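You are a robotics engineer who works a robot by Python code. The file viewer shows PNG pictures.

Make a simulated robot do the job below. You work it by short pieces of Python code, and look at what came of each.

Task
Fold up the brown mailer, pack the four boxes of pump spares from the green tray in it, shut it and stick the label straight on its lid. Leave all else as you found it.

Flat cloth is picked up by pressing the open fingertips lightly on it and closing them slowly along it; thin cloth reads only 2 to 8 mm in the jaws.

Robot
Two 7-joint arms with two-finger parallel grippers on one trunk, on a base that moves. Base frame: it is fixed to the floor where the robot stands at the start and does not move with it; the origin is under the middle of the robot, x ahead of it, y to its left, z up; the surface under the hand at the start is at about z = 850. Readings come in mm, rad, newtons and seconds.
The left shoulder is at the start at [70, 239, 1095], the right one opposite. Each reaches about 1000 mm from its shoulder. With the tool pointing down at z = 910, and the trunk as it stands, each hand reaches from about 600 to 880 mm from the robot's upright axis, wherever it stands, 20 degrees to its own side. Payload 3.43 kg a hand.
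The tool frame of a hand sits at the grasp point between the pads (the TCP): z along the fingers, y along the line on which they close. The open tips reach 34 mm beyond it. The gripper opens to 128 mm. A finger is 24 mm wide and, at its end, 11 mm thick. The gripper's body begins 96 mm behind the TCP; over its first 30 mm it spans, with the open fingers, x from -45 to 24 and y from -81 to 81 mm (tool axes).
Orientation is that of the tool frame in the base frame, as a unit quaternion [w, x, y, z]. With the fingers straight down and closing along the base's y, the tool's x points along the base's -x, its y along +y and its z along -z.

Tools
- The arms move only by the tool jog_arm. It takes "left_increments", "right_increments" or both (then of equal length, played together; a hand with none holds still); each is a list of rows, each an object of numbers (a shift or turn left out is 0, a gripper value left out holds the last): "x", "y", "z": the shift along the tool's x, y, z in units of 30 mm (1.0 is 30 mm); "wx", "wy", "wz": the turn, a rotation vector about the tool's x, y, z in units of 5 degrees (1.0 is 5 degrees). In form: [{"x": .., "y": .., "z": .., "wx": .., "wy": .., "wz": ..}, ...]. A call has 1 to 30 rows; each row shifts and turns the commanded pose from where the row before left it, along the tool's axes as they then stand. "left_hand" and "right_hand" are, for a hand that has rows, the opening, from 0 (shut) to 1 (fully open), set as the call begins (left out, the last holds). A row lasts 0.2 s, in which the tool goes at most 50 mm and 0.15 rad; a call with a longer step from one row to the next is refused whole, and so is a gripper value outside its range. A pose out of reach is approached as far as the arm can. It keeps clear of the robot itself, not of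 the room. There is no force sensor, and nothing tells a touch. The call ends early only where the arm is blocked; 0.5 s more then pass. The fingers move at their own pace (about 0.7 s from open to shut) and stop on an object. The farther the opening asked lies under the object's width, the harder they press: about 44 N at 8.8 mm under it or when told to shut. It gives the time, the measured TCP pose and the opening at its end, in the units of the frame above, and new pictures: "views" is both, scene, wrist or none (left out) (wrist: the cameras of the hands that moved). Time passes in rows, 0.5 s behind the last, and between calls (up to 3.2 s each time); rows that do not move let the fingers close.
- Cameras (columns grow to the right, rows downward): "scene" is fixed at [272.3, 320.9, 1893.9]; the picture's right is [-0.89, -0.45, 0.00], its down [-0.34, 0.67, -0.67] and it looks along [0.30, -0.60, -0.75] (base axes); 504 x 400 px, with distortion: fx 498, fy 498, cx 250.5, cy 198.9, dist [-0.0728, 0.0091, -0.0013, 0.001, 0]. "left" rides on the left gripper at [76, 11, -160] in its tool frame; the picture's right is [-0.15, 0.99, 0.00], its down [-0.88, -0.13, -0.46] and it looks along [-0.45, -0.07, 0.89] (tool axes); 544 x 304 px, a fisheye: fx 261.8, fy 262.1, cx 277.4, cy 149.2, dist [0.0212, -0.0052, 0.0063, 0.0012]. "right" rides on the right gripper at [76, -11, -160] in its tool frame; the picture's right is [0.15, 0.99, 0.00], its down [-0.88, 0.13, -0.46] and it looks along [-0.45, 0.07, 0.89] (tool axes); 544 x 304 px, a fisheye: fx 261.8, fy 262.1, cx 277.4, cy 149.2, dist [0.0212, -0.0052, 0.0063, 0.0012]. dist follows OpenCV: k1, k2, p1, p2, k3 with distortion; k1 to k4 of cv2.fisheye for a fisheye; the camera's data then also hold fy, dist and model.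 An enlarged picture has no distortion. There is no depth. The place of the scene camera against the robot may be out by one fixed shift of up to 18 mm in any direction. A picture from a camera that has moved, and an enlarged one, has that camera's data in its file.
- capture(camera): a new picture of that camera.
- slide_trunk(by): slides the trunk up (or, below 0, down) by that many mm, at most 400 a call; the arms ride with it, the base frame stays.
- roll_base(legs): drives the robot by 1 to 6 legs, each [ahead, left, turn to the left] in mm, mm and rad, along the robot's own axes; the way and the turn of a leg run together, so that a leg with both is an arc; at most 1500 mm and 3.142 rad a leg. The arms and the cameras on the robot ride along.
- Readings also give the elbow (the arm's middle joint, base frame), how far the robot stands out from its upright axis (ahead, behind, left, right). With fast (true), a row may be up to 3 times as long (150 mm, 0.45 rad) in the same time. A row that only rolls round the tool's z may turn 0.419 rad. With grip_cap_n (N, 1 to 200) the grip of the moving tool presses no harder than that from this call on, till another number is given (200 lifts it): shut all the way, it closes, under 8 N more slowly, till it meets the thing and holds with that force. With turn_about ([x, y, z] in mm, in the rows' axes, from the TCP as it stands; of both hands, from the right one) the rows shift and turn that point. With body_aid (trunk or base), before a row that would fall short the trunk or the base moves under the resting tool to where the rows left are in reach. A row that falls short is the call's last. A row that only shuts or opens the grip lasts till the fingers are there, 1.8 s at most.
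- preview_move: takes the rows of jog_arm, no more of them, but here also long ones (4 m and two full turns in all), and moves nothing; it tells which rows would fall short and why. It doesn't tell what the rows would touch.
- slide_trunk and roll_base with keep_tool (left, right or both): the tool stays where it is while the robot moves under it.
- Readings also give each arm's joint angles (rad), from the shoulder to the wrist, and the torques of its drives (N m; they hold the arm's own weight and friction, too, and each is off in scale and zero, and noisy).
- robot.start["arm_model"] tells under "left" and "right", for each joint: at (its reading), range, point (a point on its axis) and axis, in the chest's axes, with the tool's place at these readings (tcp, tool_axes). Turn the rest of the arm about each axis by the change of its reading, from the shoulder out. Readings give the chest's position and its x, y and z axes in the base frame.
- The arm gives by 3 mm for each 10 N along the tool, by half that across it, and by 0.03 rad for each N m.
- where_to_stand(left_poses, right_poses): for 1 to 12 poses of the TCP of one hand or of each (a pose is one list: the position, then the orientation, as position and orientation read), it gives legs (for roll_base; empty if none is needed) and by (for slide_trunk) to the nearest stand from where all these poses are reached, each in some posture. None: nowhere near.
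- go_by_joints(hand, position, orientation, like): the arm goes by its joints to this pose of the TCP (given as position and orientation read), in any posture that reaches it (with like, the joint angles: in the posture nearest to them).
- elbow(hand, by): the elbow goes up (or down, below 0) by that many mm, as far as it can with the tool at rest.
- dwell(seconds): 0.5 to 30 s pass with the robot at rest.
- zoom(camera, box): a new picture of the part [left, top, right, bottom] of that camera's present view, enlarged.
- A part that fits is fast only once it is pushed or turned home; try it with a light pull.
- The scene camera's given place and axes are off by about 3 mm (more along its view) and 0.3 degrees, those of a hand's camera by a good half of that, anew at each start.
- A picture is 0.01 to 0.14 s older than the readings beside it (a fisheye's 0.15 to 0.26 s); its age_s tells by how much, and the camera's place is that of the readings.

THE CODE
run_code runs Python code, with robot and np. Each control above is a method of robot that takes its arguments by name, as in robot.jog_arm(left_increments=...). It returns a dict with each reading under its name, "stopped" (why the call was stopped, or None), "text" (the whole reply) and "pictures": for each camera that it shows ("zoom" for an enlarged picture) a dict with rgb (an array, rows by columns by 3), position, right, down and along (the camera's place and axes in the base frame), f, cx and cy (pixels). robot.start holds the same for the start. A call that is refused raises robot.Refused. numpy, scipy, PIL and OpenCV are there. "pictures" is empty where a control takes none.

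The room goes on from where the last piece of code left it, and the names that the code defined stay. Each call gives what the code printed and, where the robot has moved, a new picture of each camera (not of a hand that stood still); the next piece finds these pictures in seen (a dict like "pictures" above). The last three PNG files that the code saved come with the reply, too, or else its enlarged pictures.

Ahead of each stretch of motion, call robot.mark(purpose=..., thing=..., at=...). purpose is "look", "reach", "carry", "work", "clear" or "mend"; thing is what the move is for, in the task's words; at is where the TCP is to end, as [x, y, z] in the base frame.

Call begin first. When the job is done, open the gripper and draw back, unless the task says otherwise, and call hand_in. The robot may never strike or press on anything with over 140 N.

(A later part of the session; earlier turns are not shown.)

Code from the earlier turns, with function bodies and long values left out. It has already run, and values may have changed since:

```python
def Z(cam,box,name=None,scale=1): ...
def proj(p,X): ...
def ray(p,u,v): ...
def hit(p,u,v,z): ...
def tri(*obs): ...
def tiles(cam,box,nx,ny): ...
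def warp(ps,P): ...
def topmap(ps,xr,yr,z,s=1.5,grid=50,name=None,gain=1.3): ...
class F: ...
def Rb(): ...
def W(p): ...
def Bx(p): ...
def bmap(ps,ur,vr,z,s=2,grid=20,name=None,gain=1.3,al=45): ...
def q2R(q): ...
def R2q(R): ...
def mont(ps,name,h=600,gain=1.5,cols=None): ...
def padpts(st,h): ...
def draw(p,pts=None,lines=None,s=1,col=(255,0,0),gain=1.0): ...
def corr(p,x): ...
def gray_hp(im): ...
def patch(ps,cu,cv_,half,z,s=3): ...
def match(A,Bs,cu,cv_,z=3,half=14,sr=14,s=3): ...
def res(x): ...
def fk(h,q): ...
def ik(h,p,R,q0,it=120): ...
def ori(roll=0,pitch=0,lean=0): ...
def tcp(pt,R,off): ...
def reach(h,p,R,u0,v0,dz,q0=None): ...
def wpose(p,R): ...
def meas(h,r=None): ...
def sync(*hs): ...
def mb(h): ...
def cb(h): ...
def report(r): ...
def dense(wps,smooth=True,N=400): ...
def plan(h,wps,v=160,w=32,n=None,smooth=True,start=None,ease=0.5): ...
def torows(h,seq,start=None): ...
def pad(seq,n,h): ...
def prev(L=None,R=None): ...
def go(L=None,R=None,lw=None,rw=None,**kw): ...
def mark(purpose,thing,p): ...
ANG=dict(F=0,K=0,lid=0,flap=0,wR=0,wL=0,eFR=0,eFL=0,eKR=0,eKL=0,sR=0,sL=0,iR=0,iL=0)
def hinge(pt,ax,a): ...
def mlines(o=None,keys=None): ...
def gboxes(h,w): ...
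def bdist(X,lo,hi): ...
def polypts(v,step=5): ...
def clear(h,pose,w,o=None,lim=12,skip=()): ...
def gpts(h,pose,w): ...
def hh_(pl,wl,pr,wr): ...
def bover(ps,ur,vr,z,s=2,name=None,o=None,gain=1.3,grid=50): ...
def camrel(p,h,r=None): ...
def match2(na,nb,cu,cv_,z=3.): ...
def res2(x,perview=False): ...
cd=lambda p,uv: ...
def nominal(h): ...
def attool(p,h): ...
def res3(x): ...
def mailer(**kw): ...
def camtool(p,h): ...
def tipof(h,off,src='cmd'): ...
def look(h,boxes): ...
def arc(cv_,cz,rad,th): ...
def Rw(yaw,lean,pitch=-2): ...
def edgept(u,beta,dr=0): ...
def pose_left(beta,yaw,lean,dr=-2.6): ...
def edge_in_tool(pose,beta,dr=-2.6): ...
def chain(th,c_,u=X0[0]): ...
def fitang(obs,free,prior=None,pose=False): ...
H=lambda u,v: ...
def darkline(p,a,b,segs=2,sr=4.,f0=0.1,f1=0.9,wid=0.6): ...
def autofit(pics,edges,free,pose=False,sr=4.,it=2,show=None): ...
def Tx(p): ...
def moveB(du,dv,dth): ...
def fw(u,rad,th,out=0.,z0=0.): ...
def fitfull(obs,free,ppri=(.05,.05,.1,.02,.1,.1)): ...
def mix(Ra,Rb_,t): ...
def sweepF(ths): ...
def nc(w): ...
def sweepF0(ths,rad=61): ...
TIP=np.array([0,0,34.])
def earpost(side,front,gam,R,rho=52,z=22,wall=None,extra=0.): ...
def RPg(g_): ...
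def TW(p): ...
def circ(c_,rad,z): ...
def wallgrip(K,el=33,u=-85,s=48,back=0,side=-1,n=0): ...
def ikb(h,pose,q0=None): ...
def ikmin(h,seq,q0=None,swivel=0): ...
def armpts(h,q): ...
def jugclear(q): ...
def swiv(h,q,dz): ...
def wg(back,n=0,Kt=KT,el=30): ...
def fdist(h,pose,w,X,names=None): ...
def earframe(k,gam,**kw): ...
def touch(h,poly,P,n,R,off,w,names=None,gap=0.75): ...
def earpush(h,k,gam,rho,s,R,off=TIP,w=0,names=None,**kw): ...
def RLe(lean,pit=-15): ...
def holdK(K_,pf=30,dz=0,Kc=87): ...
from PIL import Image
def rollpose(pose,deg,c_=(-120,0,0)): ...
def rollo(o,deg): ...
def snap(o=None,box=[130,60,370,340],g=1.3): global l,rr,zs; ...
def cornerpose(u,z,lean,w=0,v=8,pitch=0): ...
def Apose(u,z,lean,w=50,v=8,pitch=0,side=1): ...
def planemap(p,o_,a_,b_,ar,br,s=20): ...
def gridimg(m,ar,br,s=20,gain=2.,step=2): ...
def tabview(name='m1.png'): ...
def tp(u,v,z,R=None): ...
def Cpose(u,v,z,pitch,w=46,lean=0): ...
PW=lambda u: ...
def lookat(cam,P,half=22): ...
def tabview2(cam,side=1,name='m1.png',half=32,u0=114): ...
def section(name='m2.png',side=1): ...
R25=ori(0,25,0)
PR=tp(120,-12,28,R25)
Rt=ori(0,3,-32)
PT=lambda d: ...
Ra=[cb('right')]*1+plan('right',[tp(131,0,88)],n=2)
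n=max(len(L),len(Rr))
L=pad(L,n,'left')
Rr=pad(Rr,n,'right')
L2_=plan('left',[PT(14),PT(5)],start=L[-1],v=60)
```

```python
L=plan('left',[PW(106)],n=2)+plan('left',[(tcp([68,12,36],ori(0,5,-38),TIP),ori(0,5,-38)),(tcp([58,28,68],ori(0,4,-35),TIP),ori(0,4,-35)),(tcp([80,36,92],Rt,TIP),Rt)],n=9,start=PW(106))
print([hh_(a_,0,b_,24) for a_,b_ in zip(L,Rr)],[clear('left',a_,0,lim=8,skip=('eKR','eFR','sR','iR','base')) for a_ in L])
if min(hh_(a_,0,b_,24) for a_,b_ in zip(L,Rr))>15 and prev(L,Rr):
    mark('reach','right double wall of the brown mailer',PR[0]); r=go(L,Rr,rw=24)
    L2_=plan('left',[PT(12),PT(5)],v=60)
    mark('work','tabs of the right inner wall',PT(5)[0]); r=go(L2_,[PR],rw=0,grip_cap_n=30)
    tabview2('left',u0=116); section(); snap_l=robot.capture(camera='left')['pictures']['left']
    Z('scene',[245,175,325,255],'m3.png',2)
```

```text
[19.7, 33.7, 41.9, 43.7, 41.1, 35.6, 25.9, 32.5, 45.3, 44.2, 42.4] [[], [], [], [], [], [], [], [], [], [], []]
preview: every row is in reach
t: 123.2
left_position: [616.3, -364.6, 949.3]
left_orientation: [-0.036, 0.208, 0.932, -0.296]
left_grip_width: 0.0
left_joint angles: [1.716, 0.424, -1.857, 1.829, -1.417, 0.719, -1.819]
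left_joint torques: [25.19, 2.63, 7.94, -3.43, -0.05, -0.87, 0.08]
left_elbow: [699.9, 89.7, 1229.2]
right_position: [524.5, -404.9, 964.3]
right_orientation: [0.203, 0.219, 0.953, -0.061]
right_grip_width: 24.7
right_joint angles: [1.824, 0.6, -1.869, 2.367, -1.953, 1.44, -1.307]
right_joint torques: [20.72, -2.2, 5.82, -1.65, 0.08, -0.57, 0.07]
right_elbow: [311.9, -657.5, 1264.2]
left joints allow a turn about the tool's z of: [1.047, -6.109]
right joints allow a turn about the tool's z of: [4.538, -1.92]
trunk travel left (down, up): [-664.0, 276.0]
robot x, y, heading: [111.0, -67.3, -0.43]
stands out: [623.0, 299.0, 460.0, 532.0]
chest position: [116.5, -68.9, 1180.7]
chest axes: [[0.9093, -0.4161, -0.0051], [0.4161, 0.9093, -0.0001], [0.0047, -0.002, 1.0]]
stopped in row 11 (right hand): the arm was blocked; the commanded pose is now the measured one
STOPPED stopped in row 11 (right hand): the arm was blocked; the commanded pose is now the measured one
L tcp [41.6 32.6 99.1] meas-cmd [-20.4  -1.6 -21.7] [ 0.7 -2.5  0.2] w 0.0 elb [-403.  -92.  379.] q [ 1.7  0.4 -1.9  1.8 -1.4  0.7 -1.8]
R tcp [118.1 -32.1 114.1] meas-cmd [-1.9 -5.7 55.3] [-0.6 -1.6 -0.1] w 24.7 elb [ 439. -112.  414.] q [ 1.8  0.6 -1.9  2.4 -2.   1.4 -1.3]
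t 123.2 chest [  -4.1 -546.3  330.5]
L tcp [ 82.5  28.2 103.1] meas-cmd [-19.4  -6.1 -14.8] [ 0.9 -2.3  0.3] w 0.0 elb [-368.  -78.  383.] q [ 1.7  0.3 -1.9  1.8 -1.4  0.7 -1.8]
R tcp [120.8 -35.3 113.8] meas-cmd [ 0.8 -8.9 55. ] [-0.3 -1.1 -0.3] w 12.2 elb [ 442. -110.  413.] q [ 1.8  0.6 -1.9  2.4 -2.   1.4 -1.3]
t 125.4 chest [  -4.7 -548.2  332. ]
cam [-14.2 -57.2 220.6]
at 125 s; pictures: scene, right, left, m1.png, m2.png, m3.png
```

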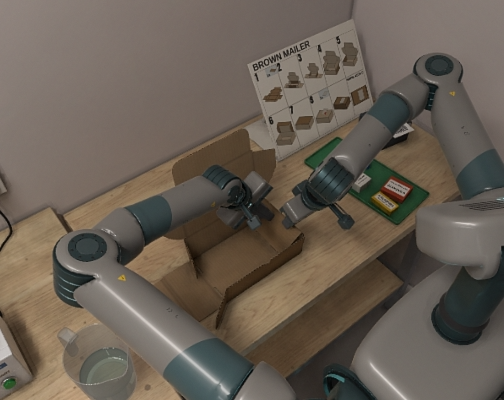

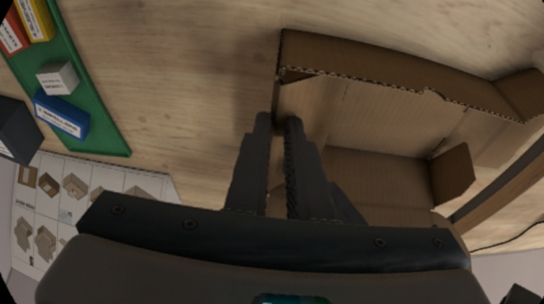

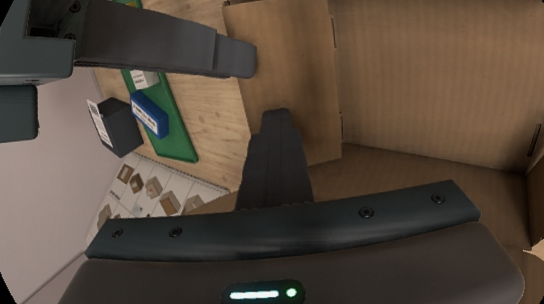

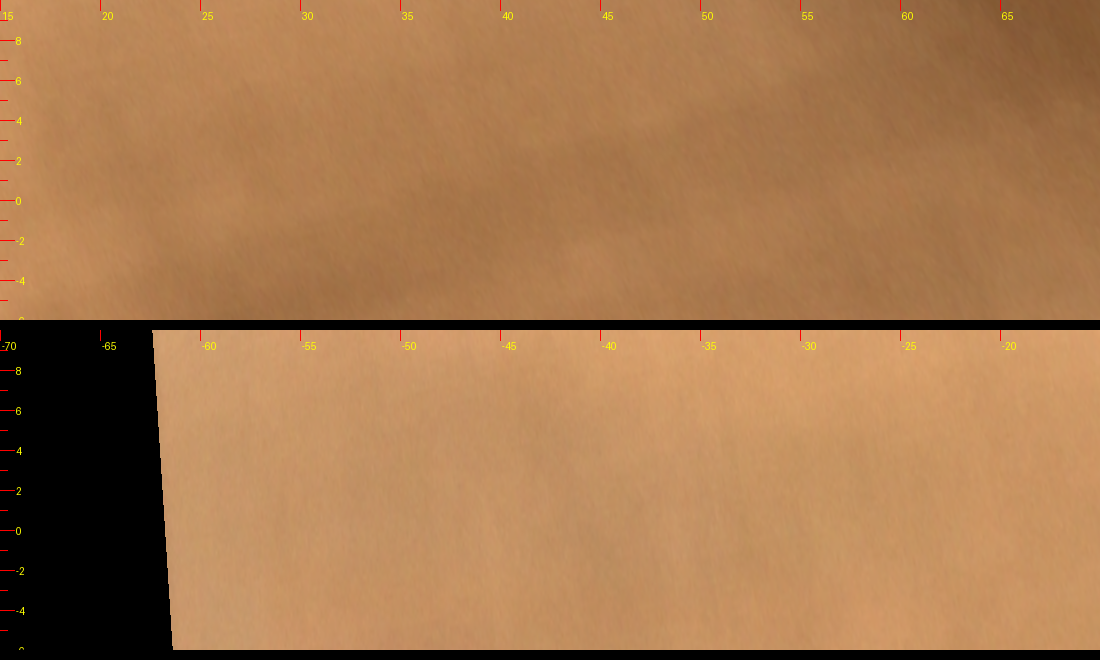

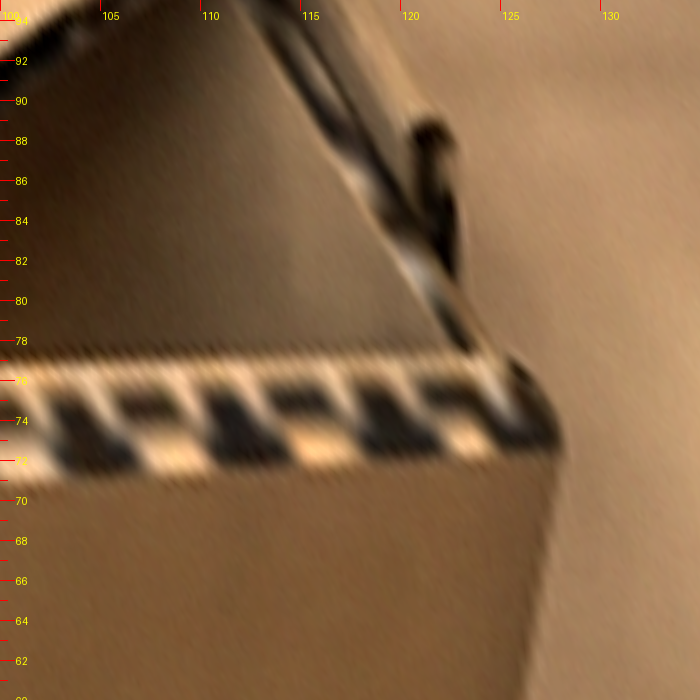

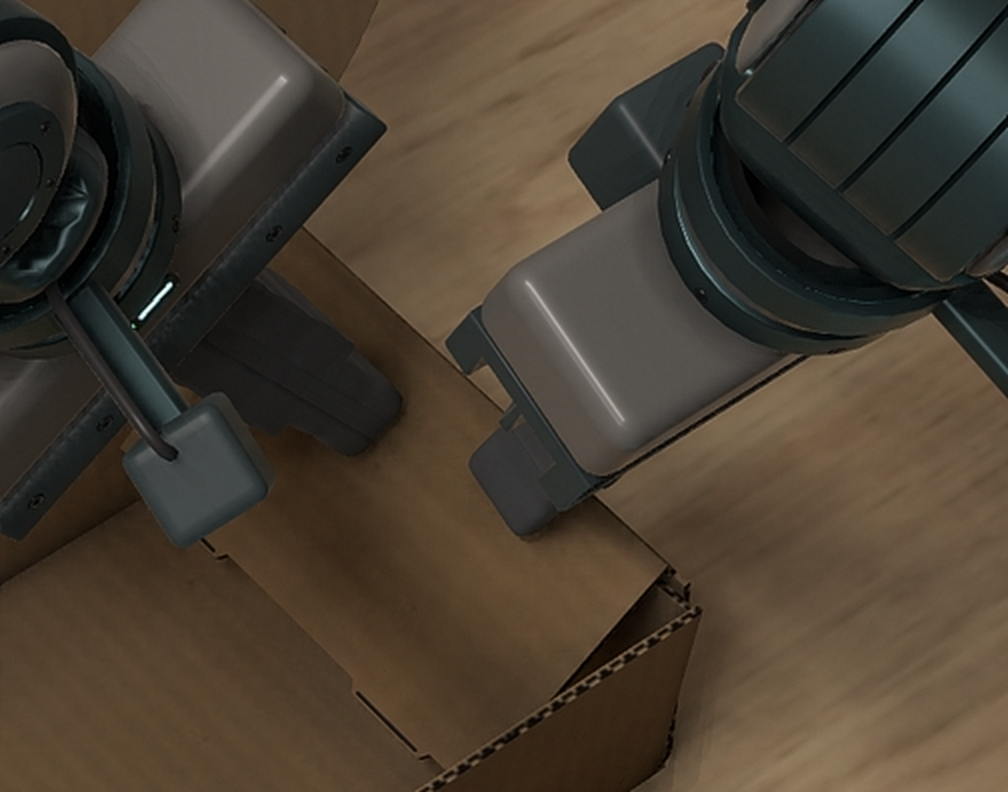

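```python
_go0=go
class Blocked(Exception): pass
def go(L=None,R=None,**kw):
    r_=_go0(L,R,**kw)
    if r_['stopped']:
        sync('left','right'); raise Blocked(r_['stopped'])
    return r_
sync('left','right')
for h in ('left','right'): print(h,tipof(h,TIP))
print(r['left_joint torques'],r['right_joint torques'])
ANG.update(iR=130); snap(None,[150,130,350,340])
```

```text
left [101.6  30.5  75.1]
right [121.5 -21.1  82.9]
[25.96, 2.28, 7.43, -3.92, 0.05, -0.87, 0.11] [19.69, -4.31, 5.87, -0.9, 0.29, -1.18, 0.01]
at 125 s; pictures: m1.png, m2.png, m3.png
```

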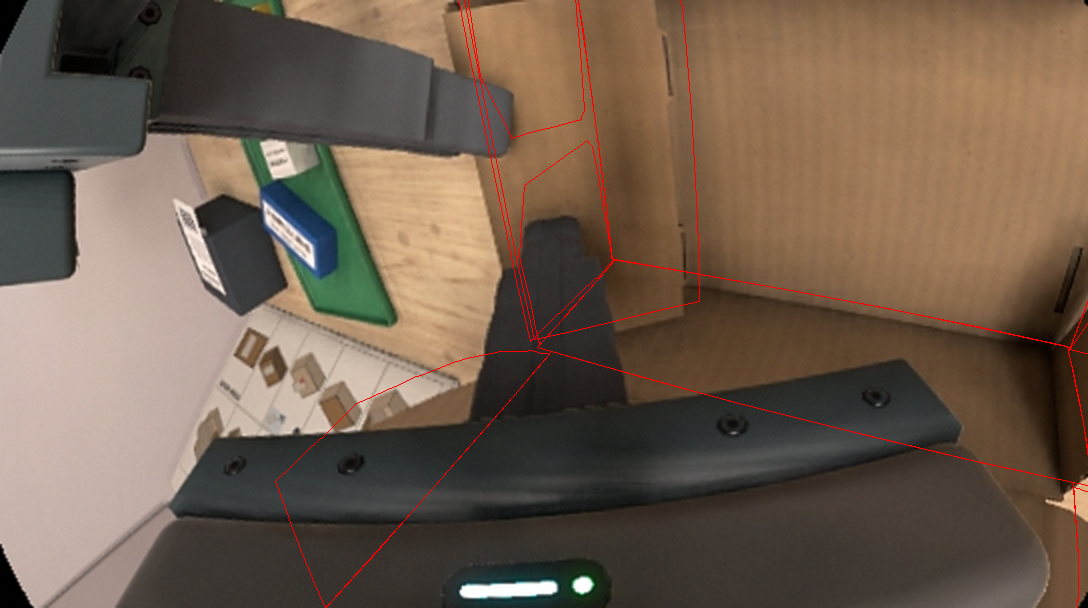

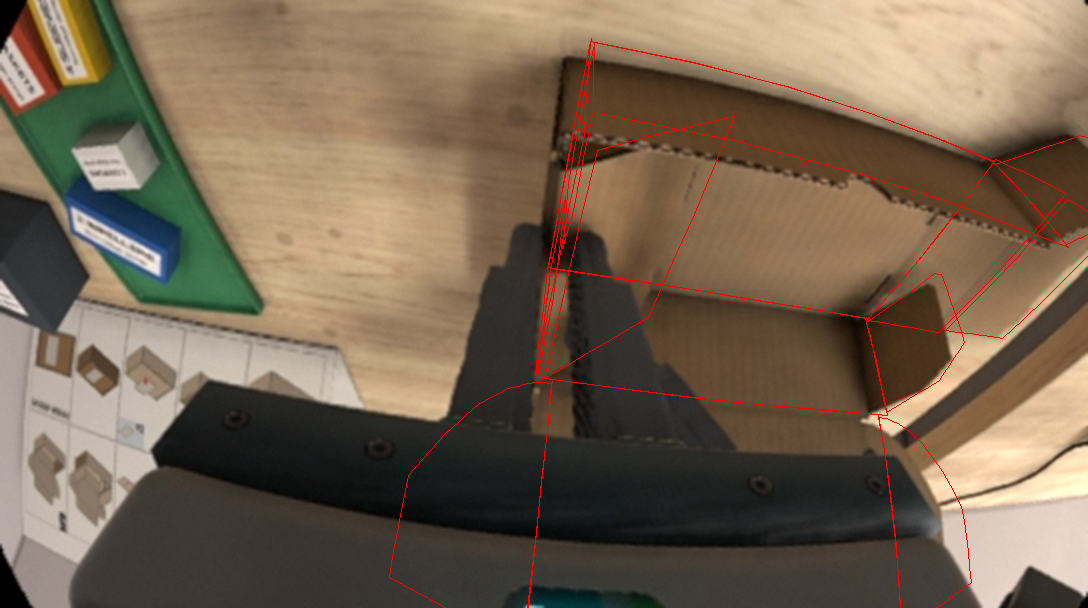

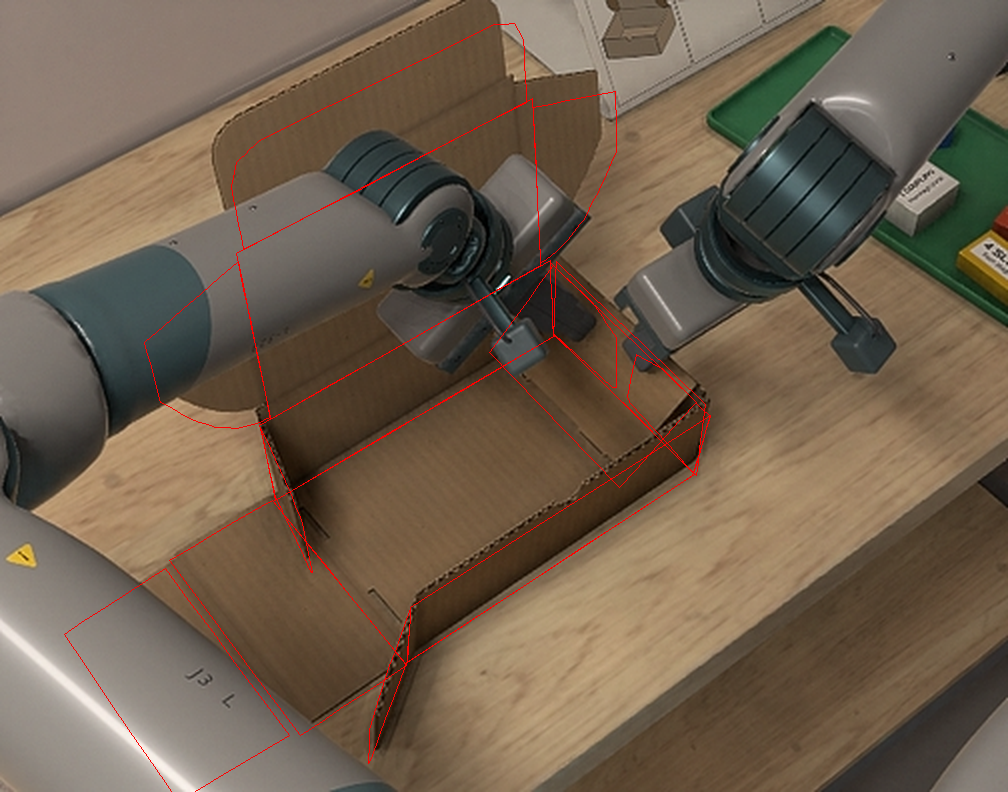

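```python
za=Z('scene',[175,225,255,325]); draw(corr(za,'scene'),lines=[],s=2,gain=1.6).save('m1.png')
zb=Z('scene',[255,185,320,260]); draw(corr(zb,'scene'),lines=[],s=2,gain=1.7).save('m2.png')
zc=Z('right',[255,15,375,135]); draw(corr(zc,'right'),lines=[],s=2,gain=1.6).save('m3.png')
print({k:v.round(0).tolist() for k,v in mailer().items() if k in('F','K','sL','sR','iR','base')})
```

```text
{'base': [[-120.0, -76.0, 1.0], [120.0, -76.0, 1.0], [120.0, 76.0, 1.0], [-120.0, 76.0, 1.0]], 'F': [[-118.0, -76.0, 1.0], [118.0, -76.0, 1.0], [118.0, -85.0, 77.0], [-118.0, -85.0, 77.0]], 'K': [[-118.0, 76.0, 1.0], [118.0, 76.0, 1.0], [118.0, 82.0, 78.0], [-118.0, 82.0, 78.0]], 'sR': [[120.0, -78.0, 1.0], [120.0, -78.0, 79.0], [120.0, 78.0, 79.0], [120.0, 78.0, 1.0]], 'iR': [[115.0, -74.0, 82.0], [57.0, -71.0, 33.0], [57.0, 71.0, 33.0], [115.0, 74.0, 82.0]], 'sL': [[-120.0, -78.0, 1.0], [-198.0, -78.0, 1.0], [-198.0, 78.0, 1.0], [-120.0, 78.0, 1.0]]}
at 125 s; pictures: m1.png, m2.png, m3.png
```

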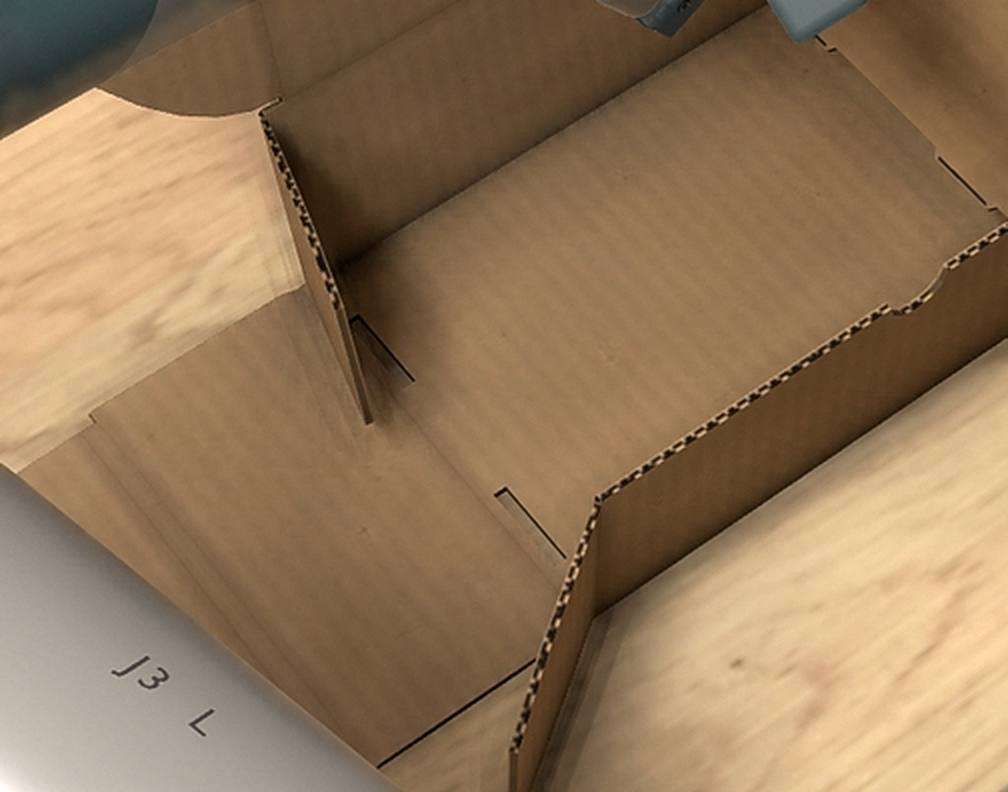

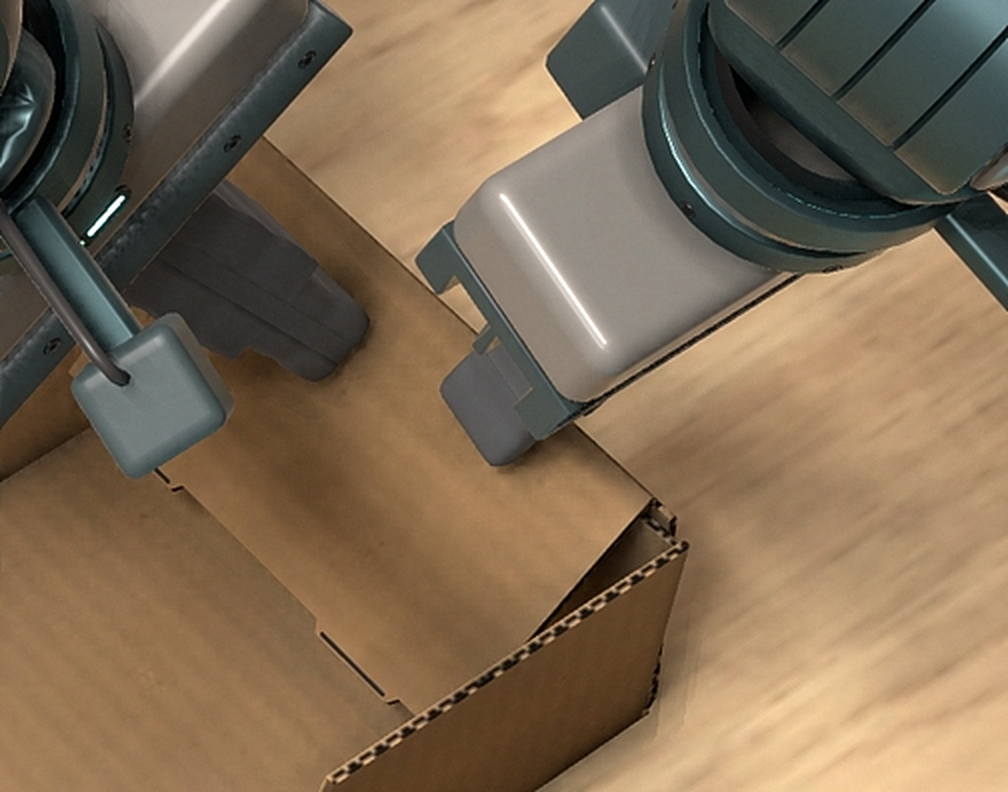

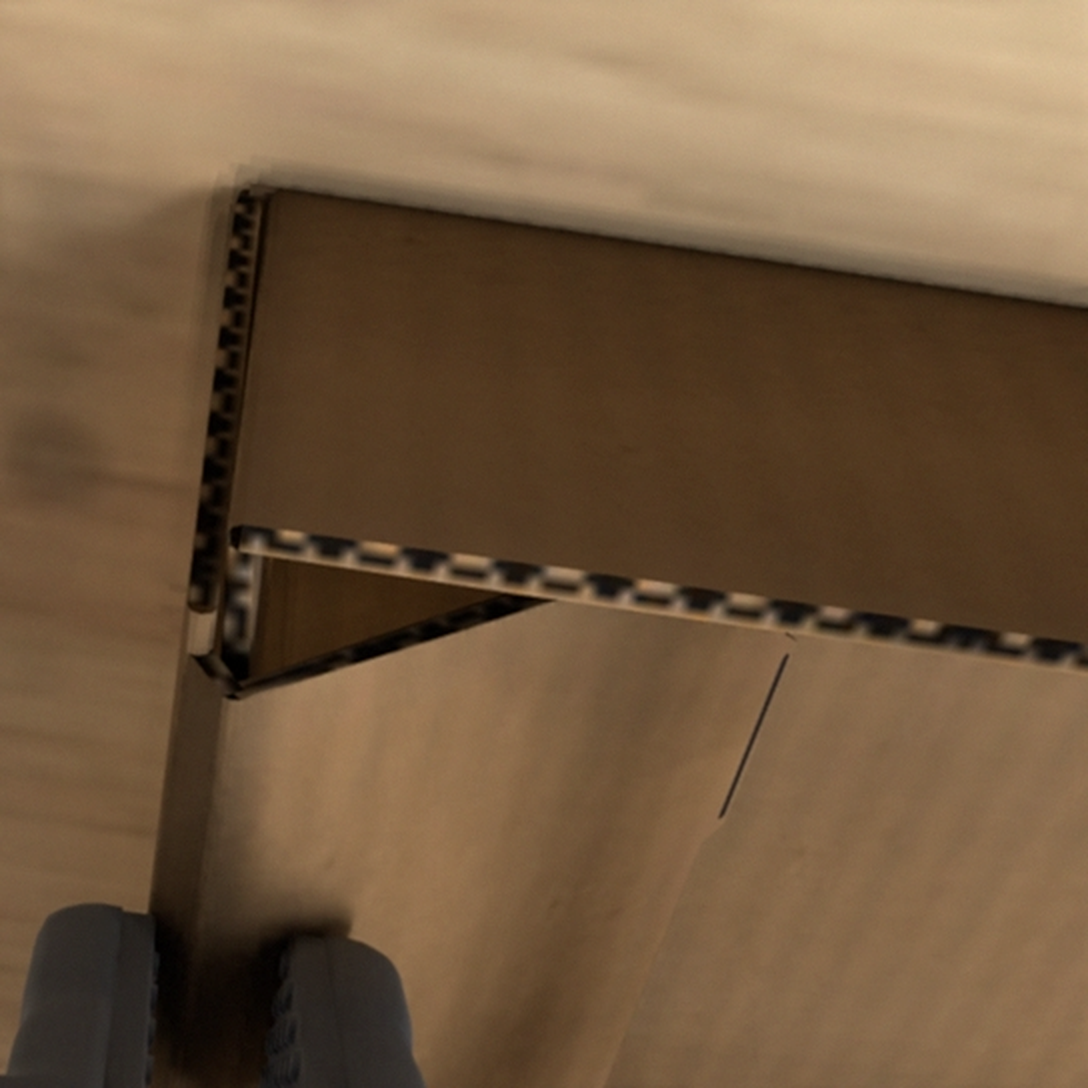

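```python
A_,B_,C_=corr(za,'scene'),corr(zb,'scene'),corr(zc,'right')
obs=[(A_,'sL',2,H(90,414)),(A_,'sL',1,H(378,767)),(A_,'F',0,H(595,614)),(A_,'F',3,H(598,497)),(A_,'K',3,H(264,110)),(A_,'K',(0,1),H(600,110)),
     (B_,'F',2,H(684,545)),(B_,'F',1,H(645,711)),(C_,'F',2,H(238,538)),(C_,'F',1,H(268,196)),(A_,'eKL',1,H(368,424))]
x,o=fitfull(obs,['F','K','eKL'])
```

```text
{'F': 83.7, 'K': 79.9, 'eKL': 73.5, 'du': 6.4, 'dv': 6.9, 'yaw': 1.0, 'tilt': 0.4, 'roll': 0.2, 'dz': -0.8} res [ 0.7 -0.1 -1.5  0.9 -0.7  0.3  0.3 -0.1 -0.5  1.2  0.7  1.5 -1.3 -0.5  0.4 -1.1  0.1 -0.  -0.7 -0.2 -0.5]
at 125 s; pictures: none, as the robot has not moved
```

```python
moveB(6.4,6.9,1.0); ANG.update(K=80,F=83.7,eKL=73.5)
print(tipof('right',TIP),tipof('left',TIP))
PR=tp(106,-12,28,R25)
Rr=[cb('right')]+plan('right',[tp(107,-27,76,R25),tp(106,-20,50,R25),PR],v=55)
L=plan('left',[(tcp([80,28,86],Rt,TIP),Rt),(tcp([68,36,96],Rt,TIP),Rt)],n=5)
n=max(len(L),len(Rr)); L=pad(L,n,'left'); Rr=pad(Rr,n,'right')
for a_,b_ in zip(L,Rr): print((a_[0]+a_[1]@TIP).round(),(b_[0]+b_[1]@TIP).round(),hh_(a_,0,b_,36),clear('right',b_,36,lim=4,skip=('eKR','eFR','iR')),clear('left',a_,0,lim=8,skip=('eKR','eFR','sR')))
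if min(hh_(a_,0,b_,36) for a_,b_ in zip(L,Rr))>12 and prev(L,Rr):
    mark('mend','right inner wall of the brown mailer',PR[0]); r=go(L,Rr,rw=36,grip_cap_n=30); ANG['iR']=152; snap(None,[150,130,350,340])
```

```text
box in table frame [0.2 0.8 0. ] -0.25
[114.6 -30.   82.9] [95.6 21.9 75.1]
[92. 23. 78.] [115. -30.  83.] 26.0 [] []
[84. 26. 83.] [110. -29.  80.] 31.1 [] []
[77. 29. 88.] [107. -26.  71.] 33.5 [] []
[71. 34. 93.] [106. -23.  62.] 41.9 [] []
[68. 36. 96.] [106. -21.  52.] 45.9 [] []
[68. 36. 96.] [106. -17.  42.] 45.6 [] []
[68. 36. 96.] [106. -14.  33.] 43.8 [] []
[68. 36. 96.] [106. -12.  28.] 43.1 [] []
preview: every row is in reach
L tcp [ 49.3  35.4 123.5] meas-cmd [-0.7  1.2 -1.3] [-0.2 -0.2  0.1] w 0.0 elb [-392.  -89.  394.] q [ 1.7  0.4 -1.8  1.8 -1.3  0.8 -1.8]
R tcp [105.7 -29.5  64. ] meas-cmd [-0.3 -3.2  5.2] [0.  0.9 0.4] w 38.9 elb [ 434. -117.  372.] q [ 1.7  0.6 -1.9  2.3 -2.1  1.4 -1.3]
t 128.4 chest [ -19.6 -557.1  331.4]
at 129 s; pictures: scene, right, left, m1.png, m2.png, m3.png
```

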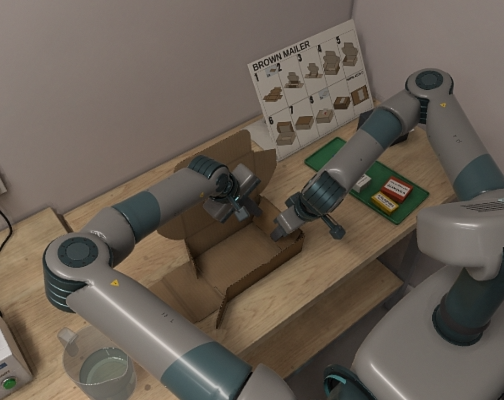

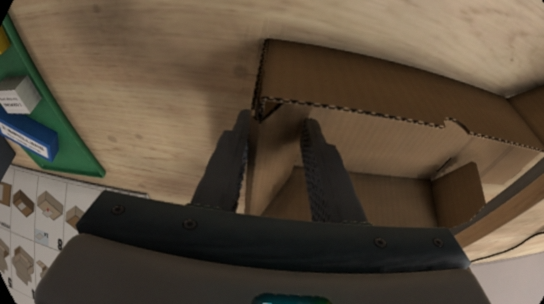

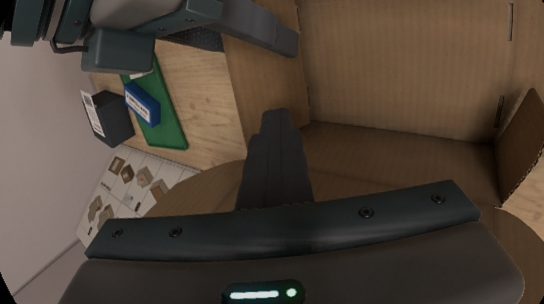

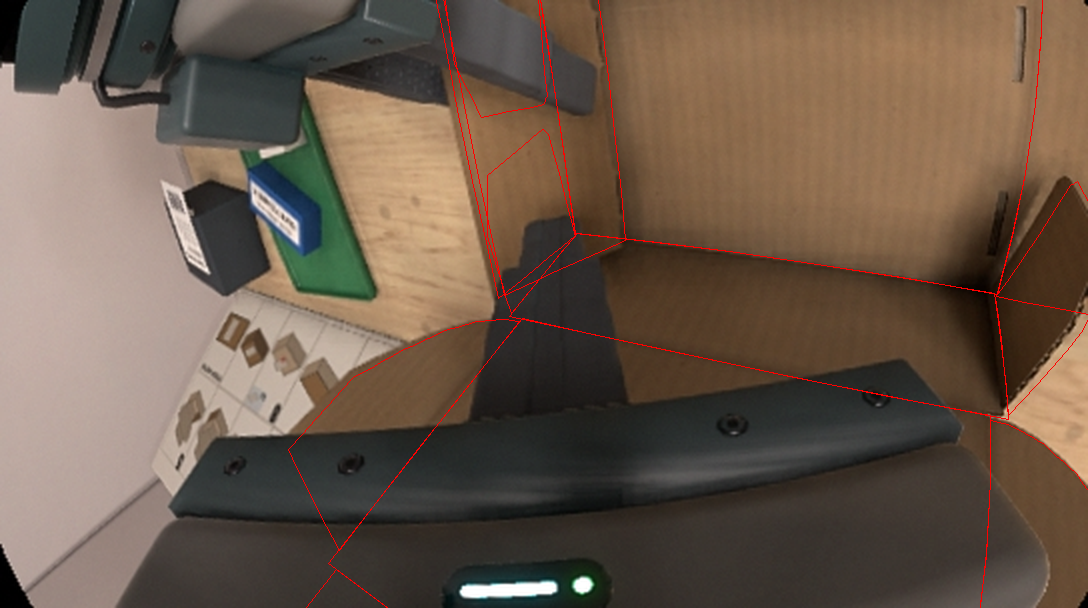

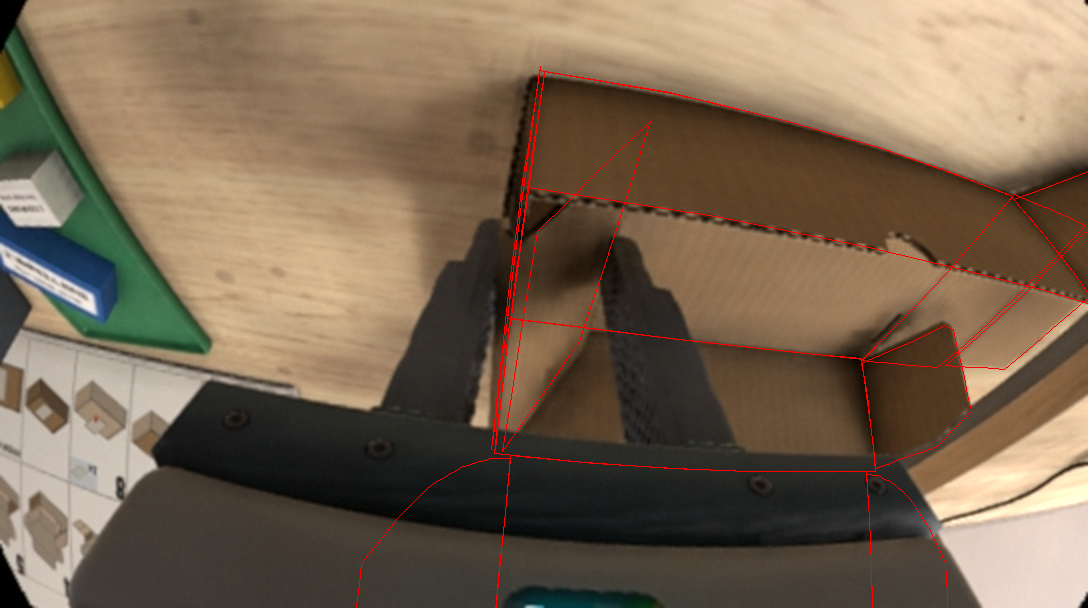

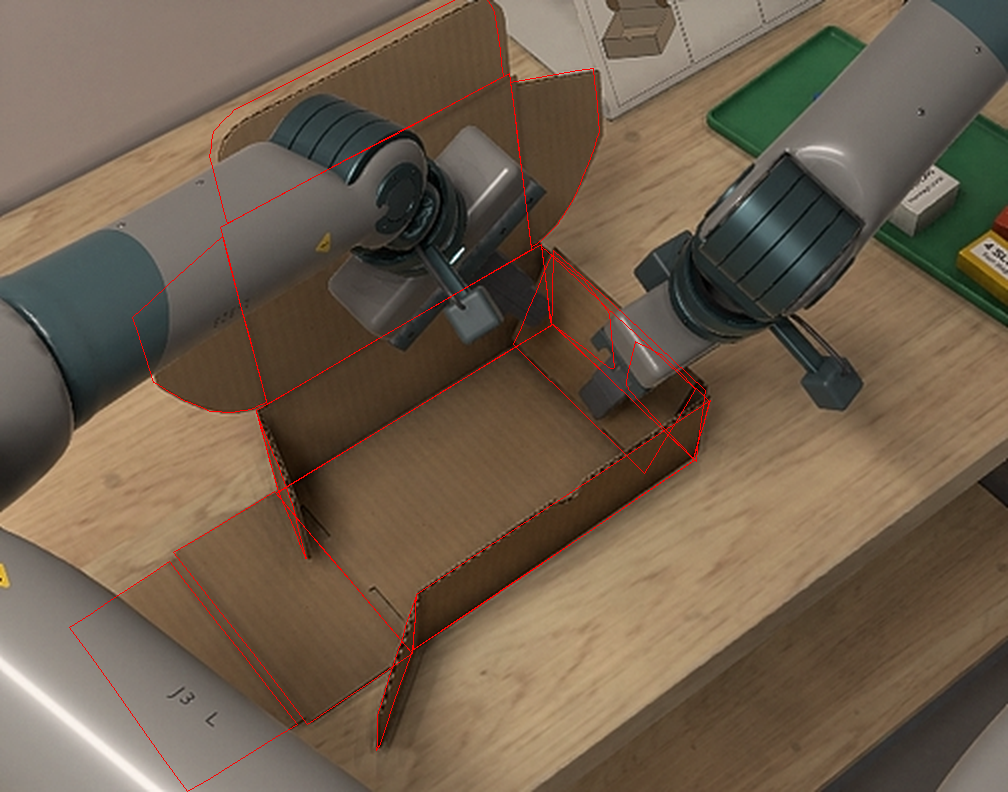

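```python
PR=tp(118,-13,31,R25)
mark('mend','right inner wall of the brown mailer',PR[0]); r=go(None,plan('right',[PR],n=2)+[PR]*2,rw=0,grip_cap_n=30); ANG['iR']=180
def secR(name='m3.png',side=1):
    h='right' if side>0 else 'left'
    z1=lookat(h,[118*side,-74,78],24); ar=(100,135) if side>0 else (-135,-100)
    gridimg(planemap(z1,[0,-74,0],[1,0,0],[0,0,1],ar,(62,97),s=20),ar,(62,97),s=20,gain=2.2).save(name)
tabview2('left'); secR('m2.png'); Z('scene',[245,175,325,255],'m3.png',2)
```

```text
L tcp [ 48.6  35.3 124.1] meas-cmd [-1.4  1.  -0.7] [-0.1 -0.2  0.3] w 0.0 elb [-388.  -87.  394.] q [ 1.7  0.4 -1.8  1.8 -1.3  0.8 -1.8]
R tcp [116.  -26.1  59.6] meas-cmd [-2.   1.2 -2.2] [-0.4  0.8  0.3] w 24.8 elb [ 443. -125.  366.] q [ 1.7  0.6 -1.9  2.3 -2.1  1.4 -1.3]
t 130.2 chest [ -20.7 -553.7  331.5]
cam [-42.9 -46.1 248.7]
at 131 s; pictures: scene, right, m1.png, m2.png, m3.png
```

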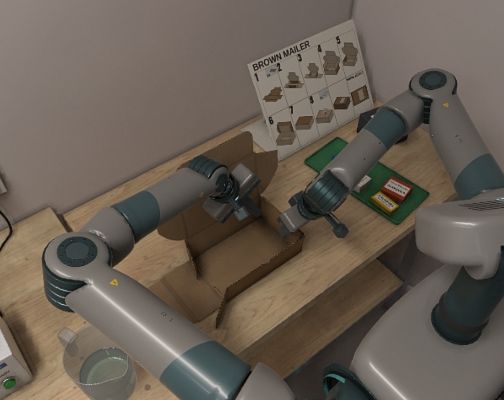

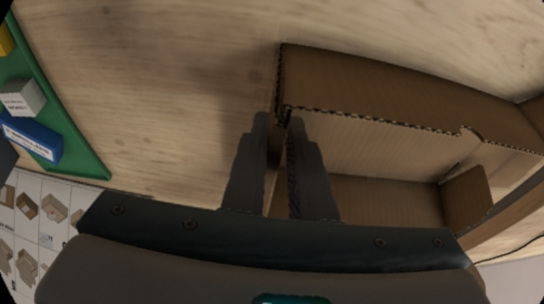

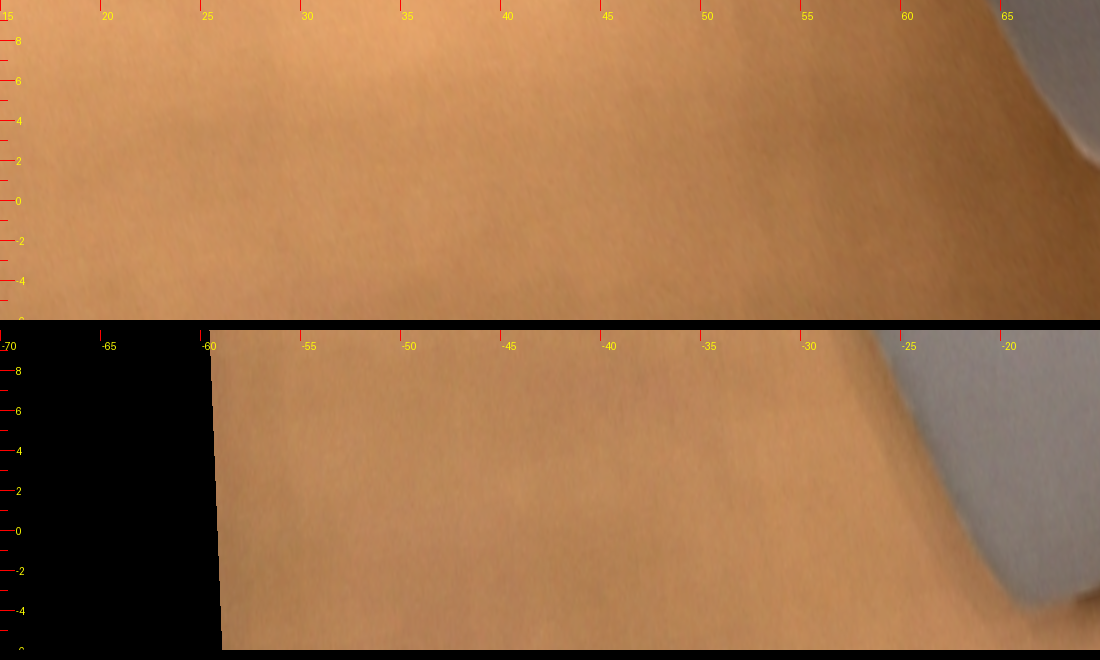

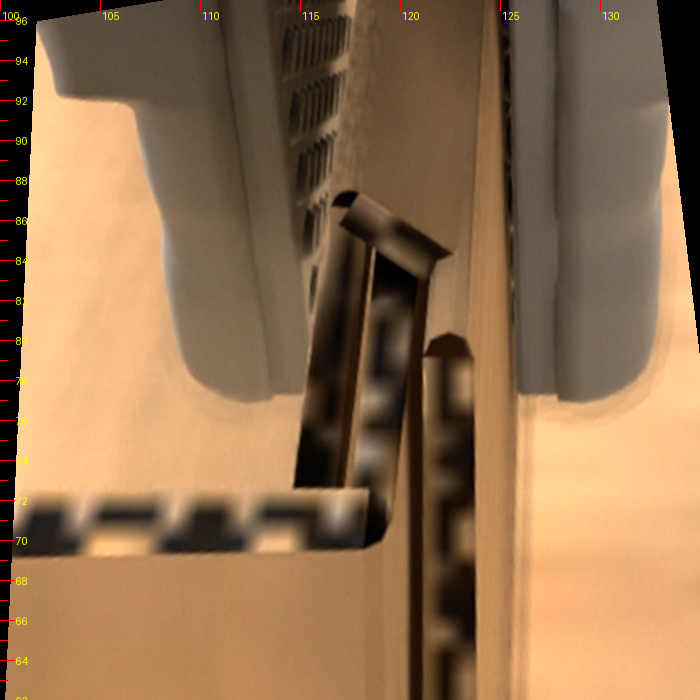

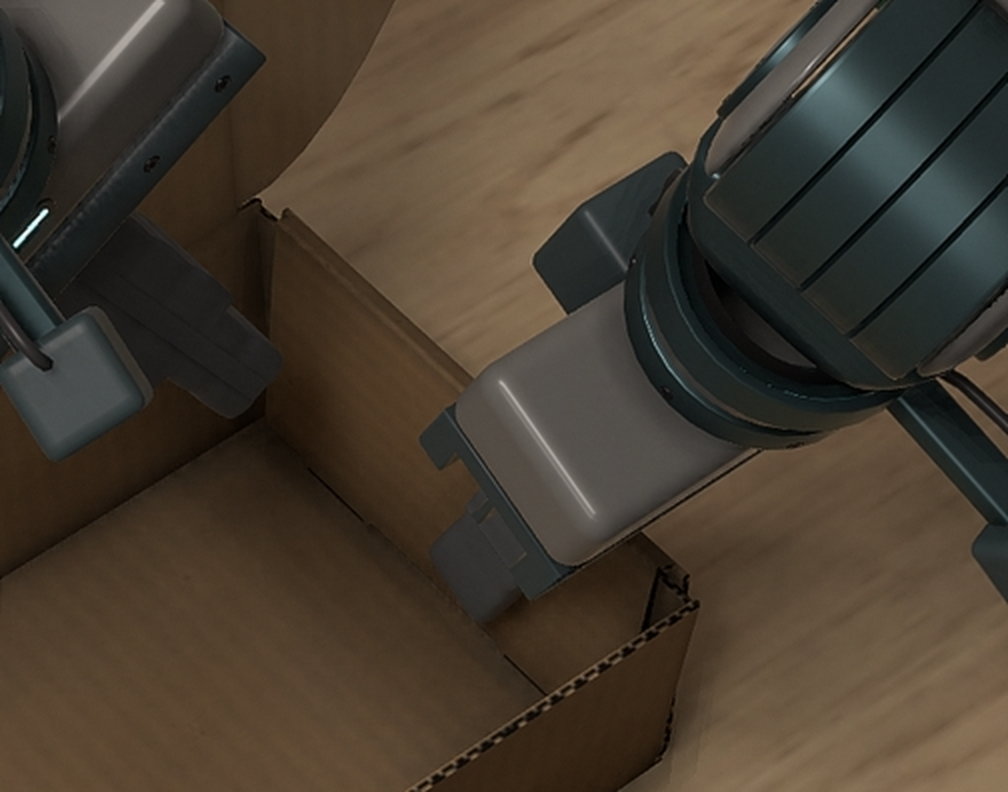

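```python
c_=robot.capture(camera='right'); print(c_['text'][:600])
tabview2('left',half=45); secR('m2.png'); Z('left',[250,0,360,150],'m3.png',2)
```

```text
taken
cam [-43.  -46.2 248.6]
at 131 s; pictures: m1.png, m2.png, m3.png
```

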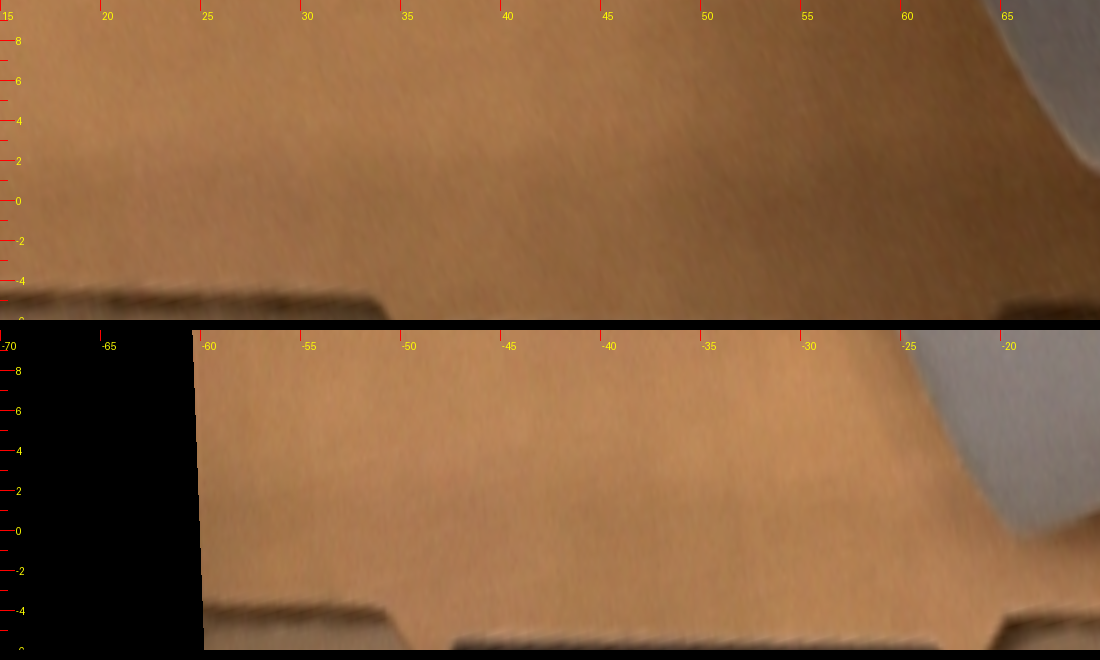

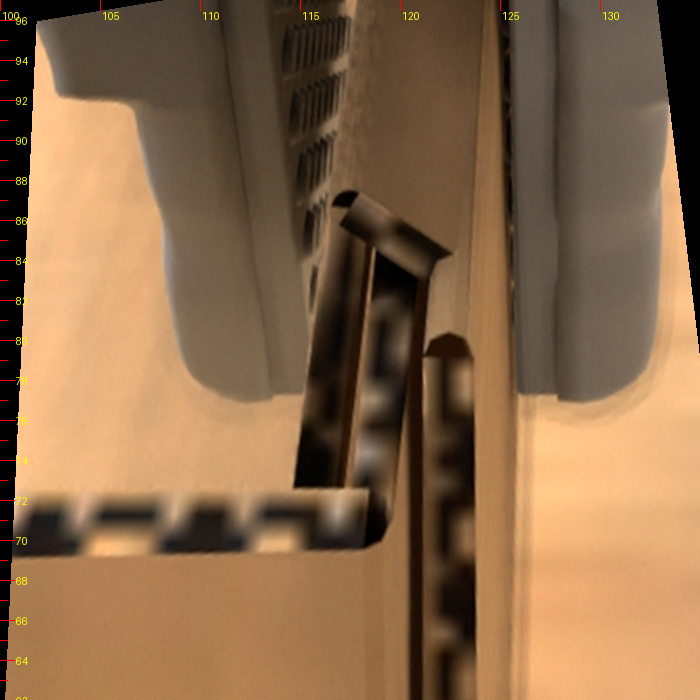

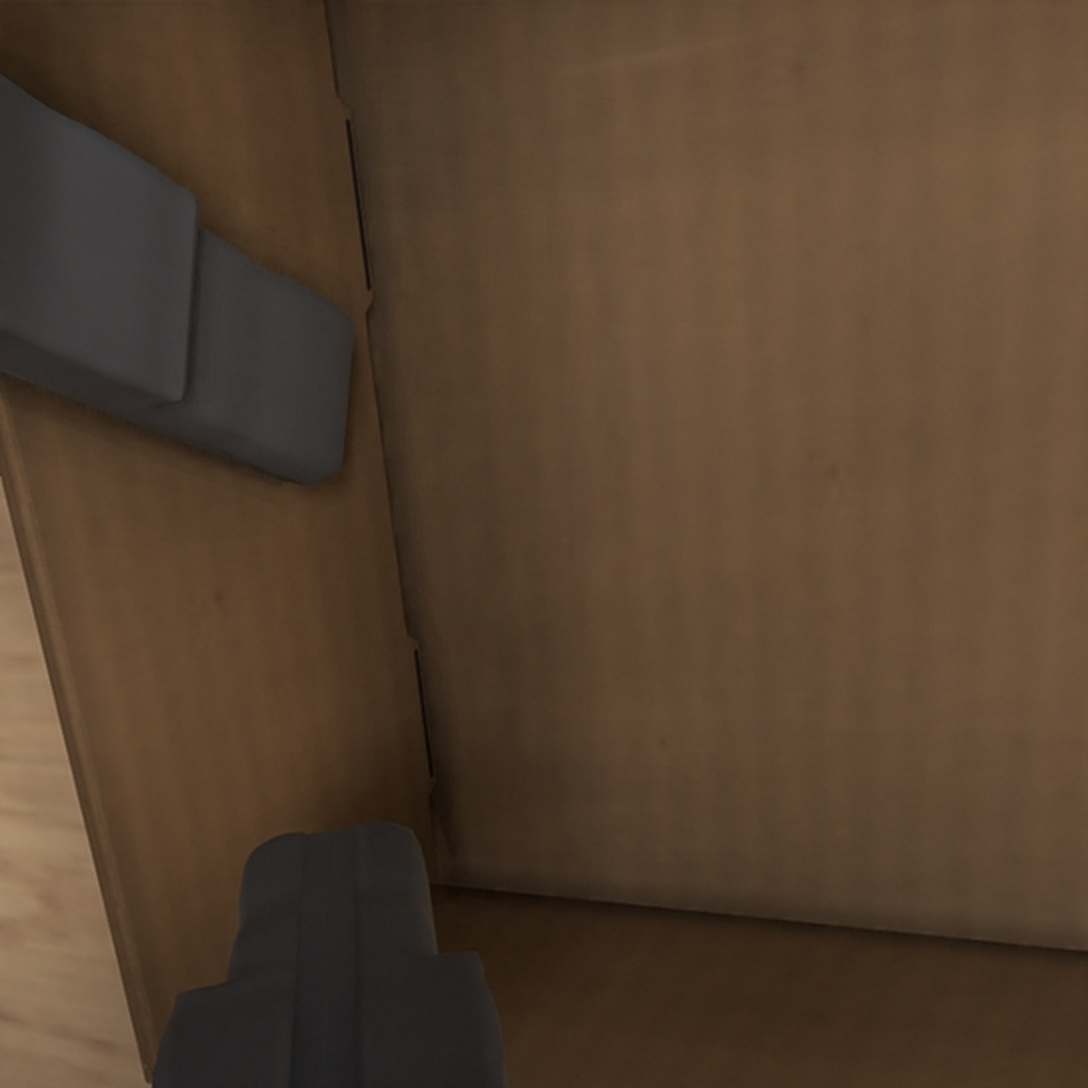

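```python
PT=lambda d:(tcp(np.array([117,38,83.5])+d*np.array([-0.2,0,0.98]),Rt,[0,4,34]),Rt)
La=plan('left',[PT(12),PT(3)],v=70); Lb=plan('left',[PT(-11)],start=PT(3),v=25,ease=0.2); L=La+Lb
print([hh_(p,0,mb('right'),15) for p in L],[clear('left',p,0,lim=10,skip=('eKR','eFR','sR','iR')) for p in L])
mark('work','top of the right double wall',L[-1][0]); r=go(L,[PR],rw=0,grip_cap_n=8)
def tabview3(cam,side=1,name='m1.png',half=45,u0=114,br=(-14,10)):
    ims=[]
    for vv,ar in ((41,(10,75)),(-41,(-75,-10))):
        z=lookat(cam,[u0*side,vv,1],half); ims.append(gridimg(planemap(z,[u0*side,0,0],[0,1,0],[0,0,1],ar,br,s=16),ar,br,s=16,gain=2.3))
    print('cam',Bx(z['position'])); M=Image.new('RGB',(ims[0].width,2*ims[0].height+10)); [M.paste(im,(0,i*(im.height+10))) for i,im in enumerate(ims)]; M.save(name)
tabview3('left'); secR('m2.png'); Z('scene',[245,175,325,255],'m3.png',2)
```

```text
[43.5, 42.2, 41.6, 39.0, 29.5, 25.5, 23.5, 21.4, 19.9, 19.1] [[], [], [], [], [], [], [], [], [], []]
L tcp [102.1  36.9 113.6] meas-cmd [-2.5  0.7 10. ] [-0.2 -1.   0.2] w 0.0 elb [-341.  -71.  388.] q [ 1.7  0.3 -1.8  1.7 -1.4  0.8 -1.8]
R tcp [117.7 -27.8  59.6] meas-cmd [-0.3 -0.4 -2.2] [-0.3  0.2  0.2] w 8.4 elb [ 443. -125.  367.] q [ 1.7  0.6 -1.9  2.3 -2.1  1.4 -1.4]
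t 133.9 chest [ -20.3 -557.   333.4]
cam [  8.5 -45.1 236.7]
at 134 s; pictures: scene, left, m1.png, m2.png, m3.png
```

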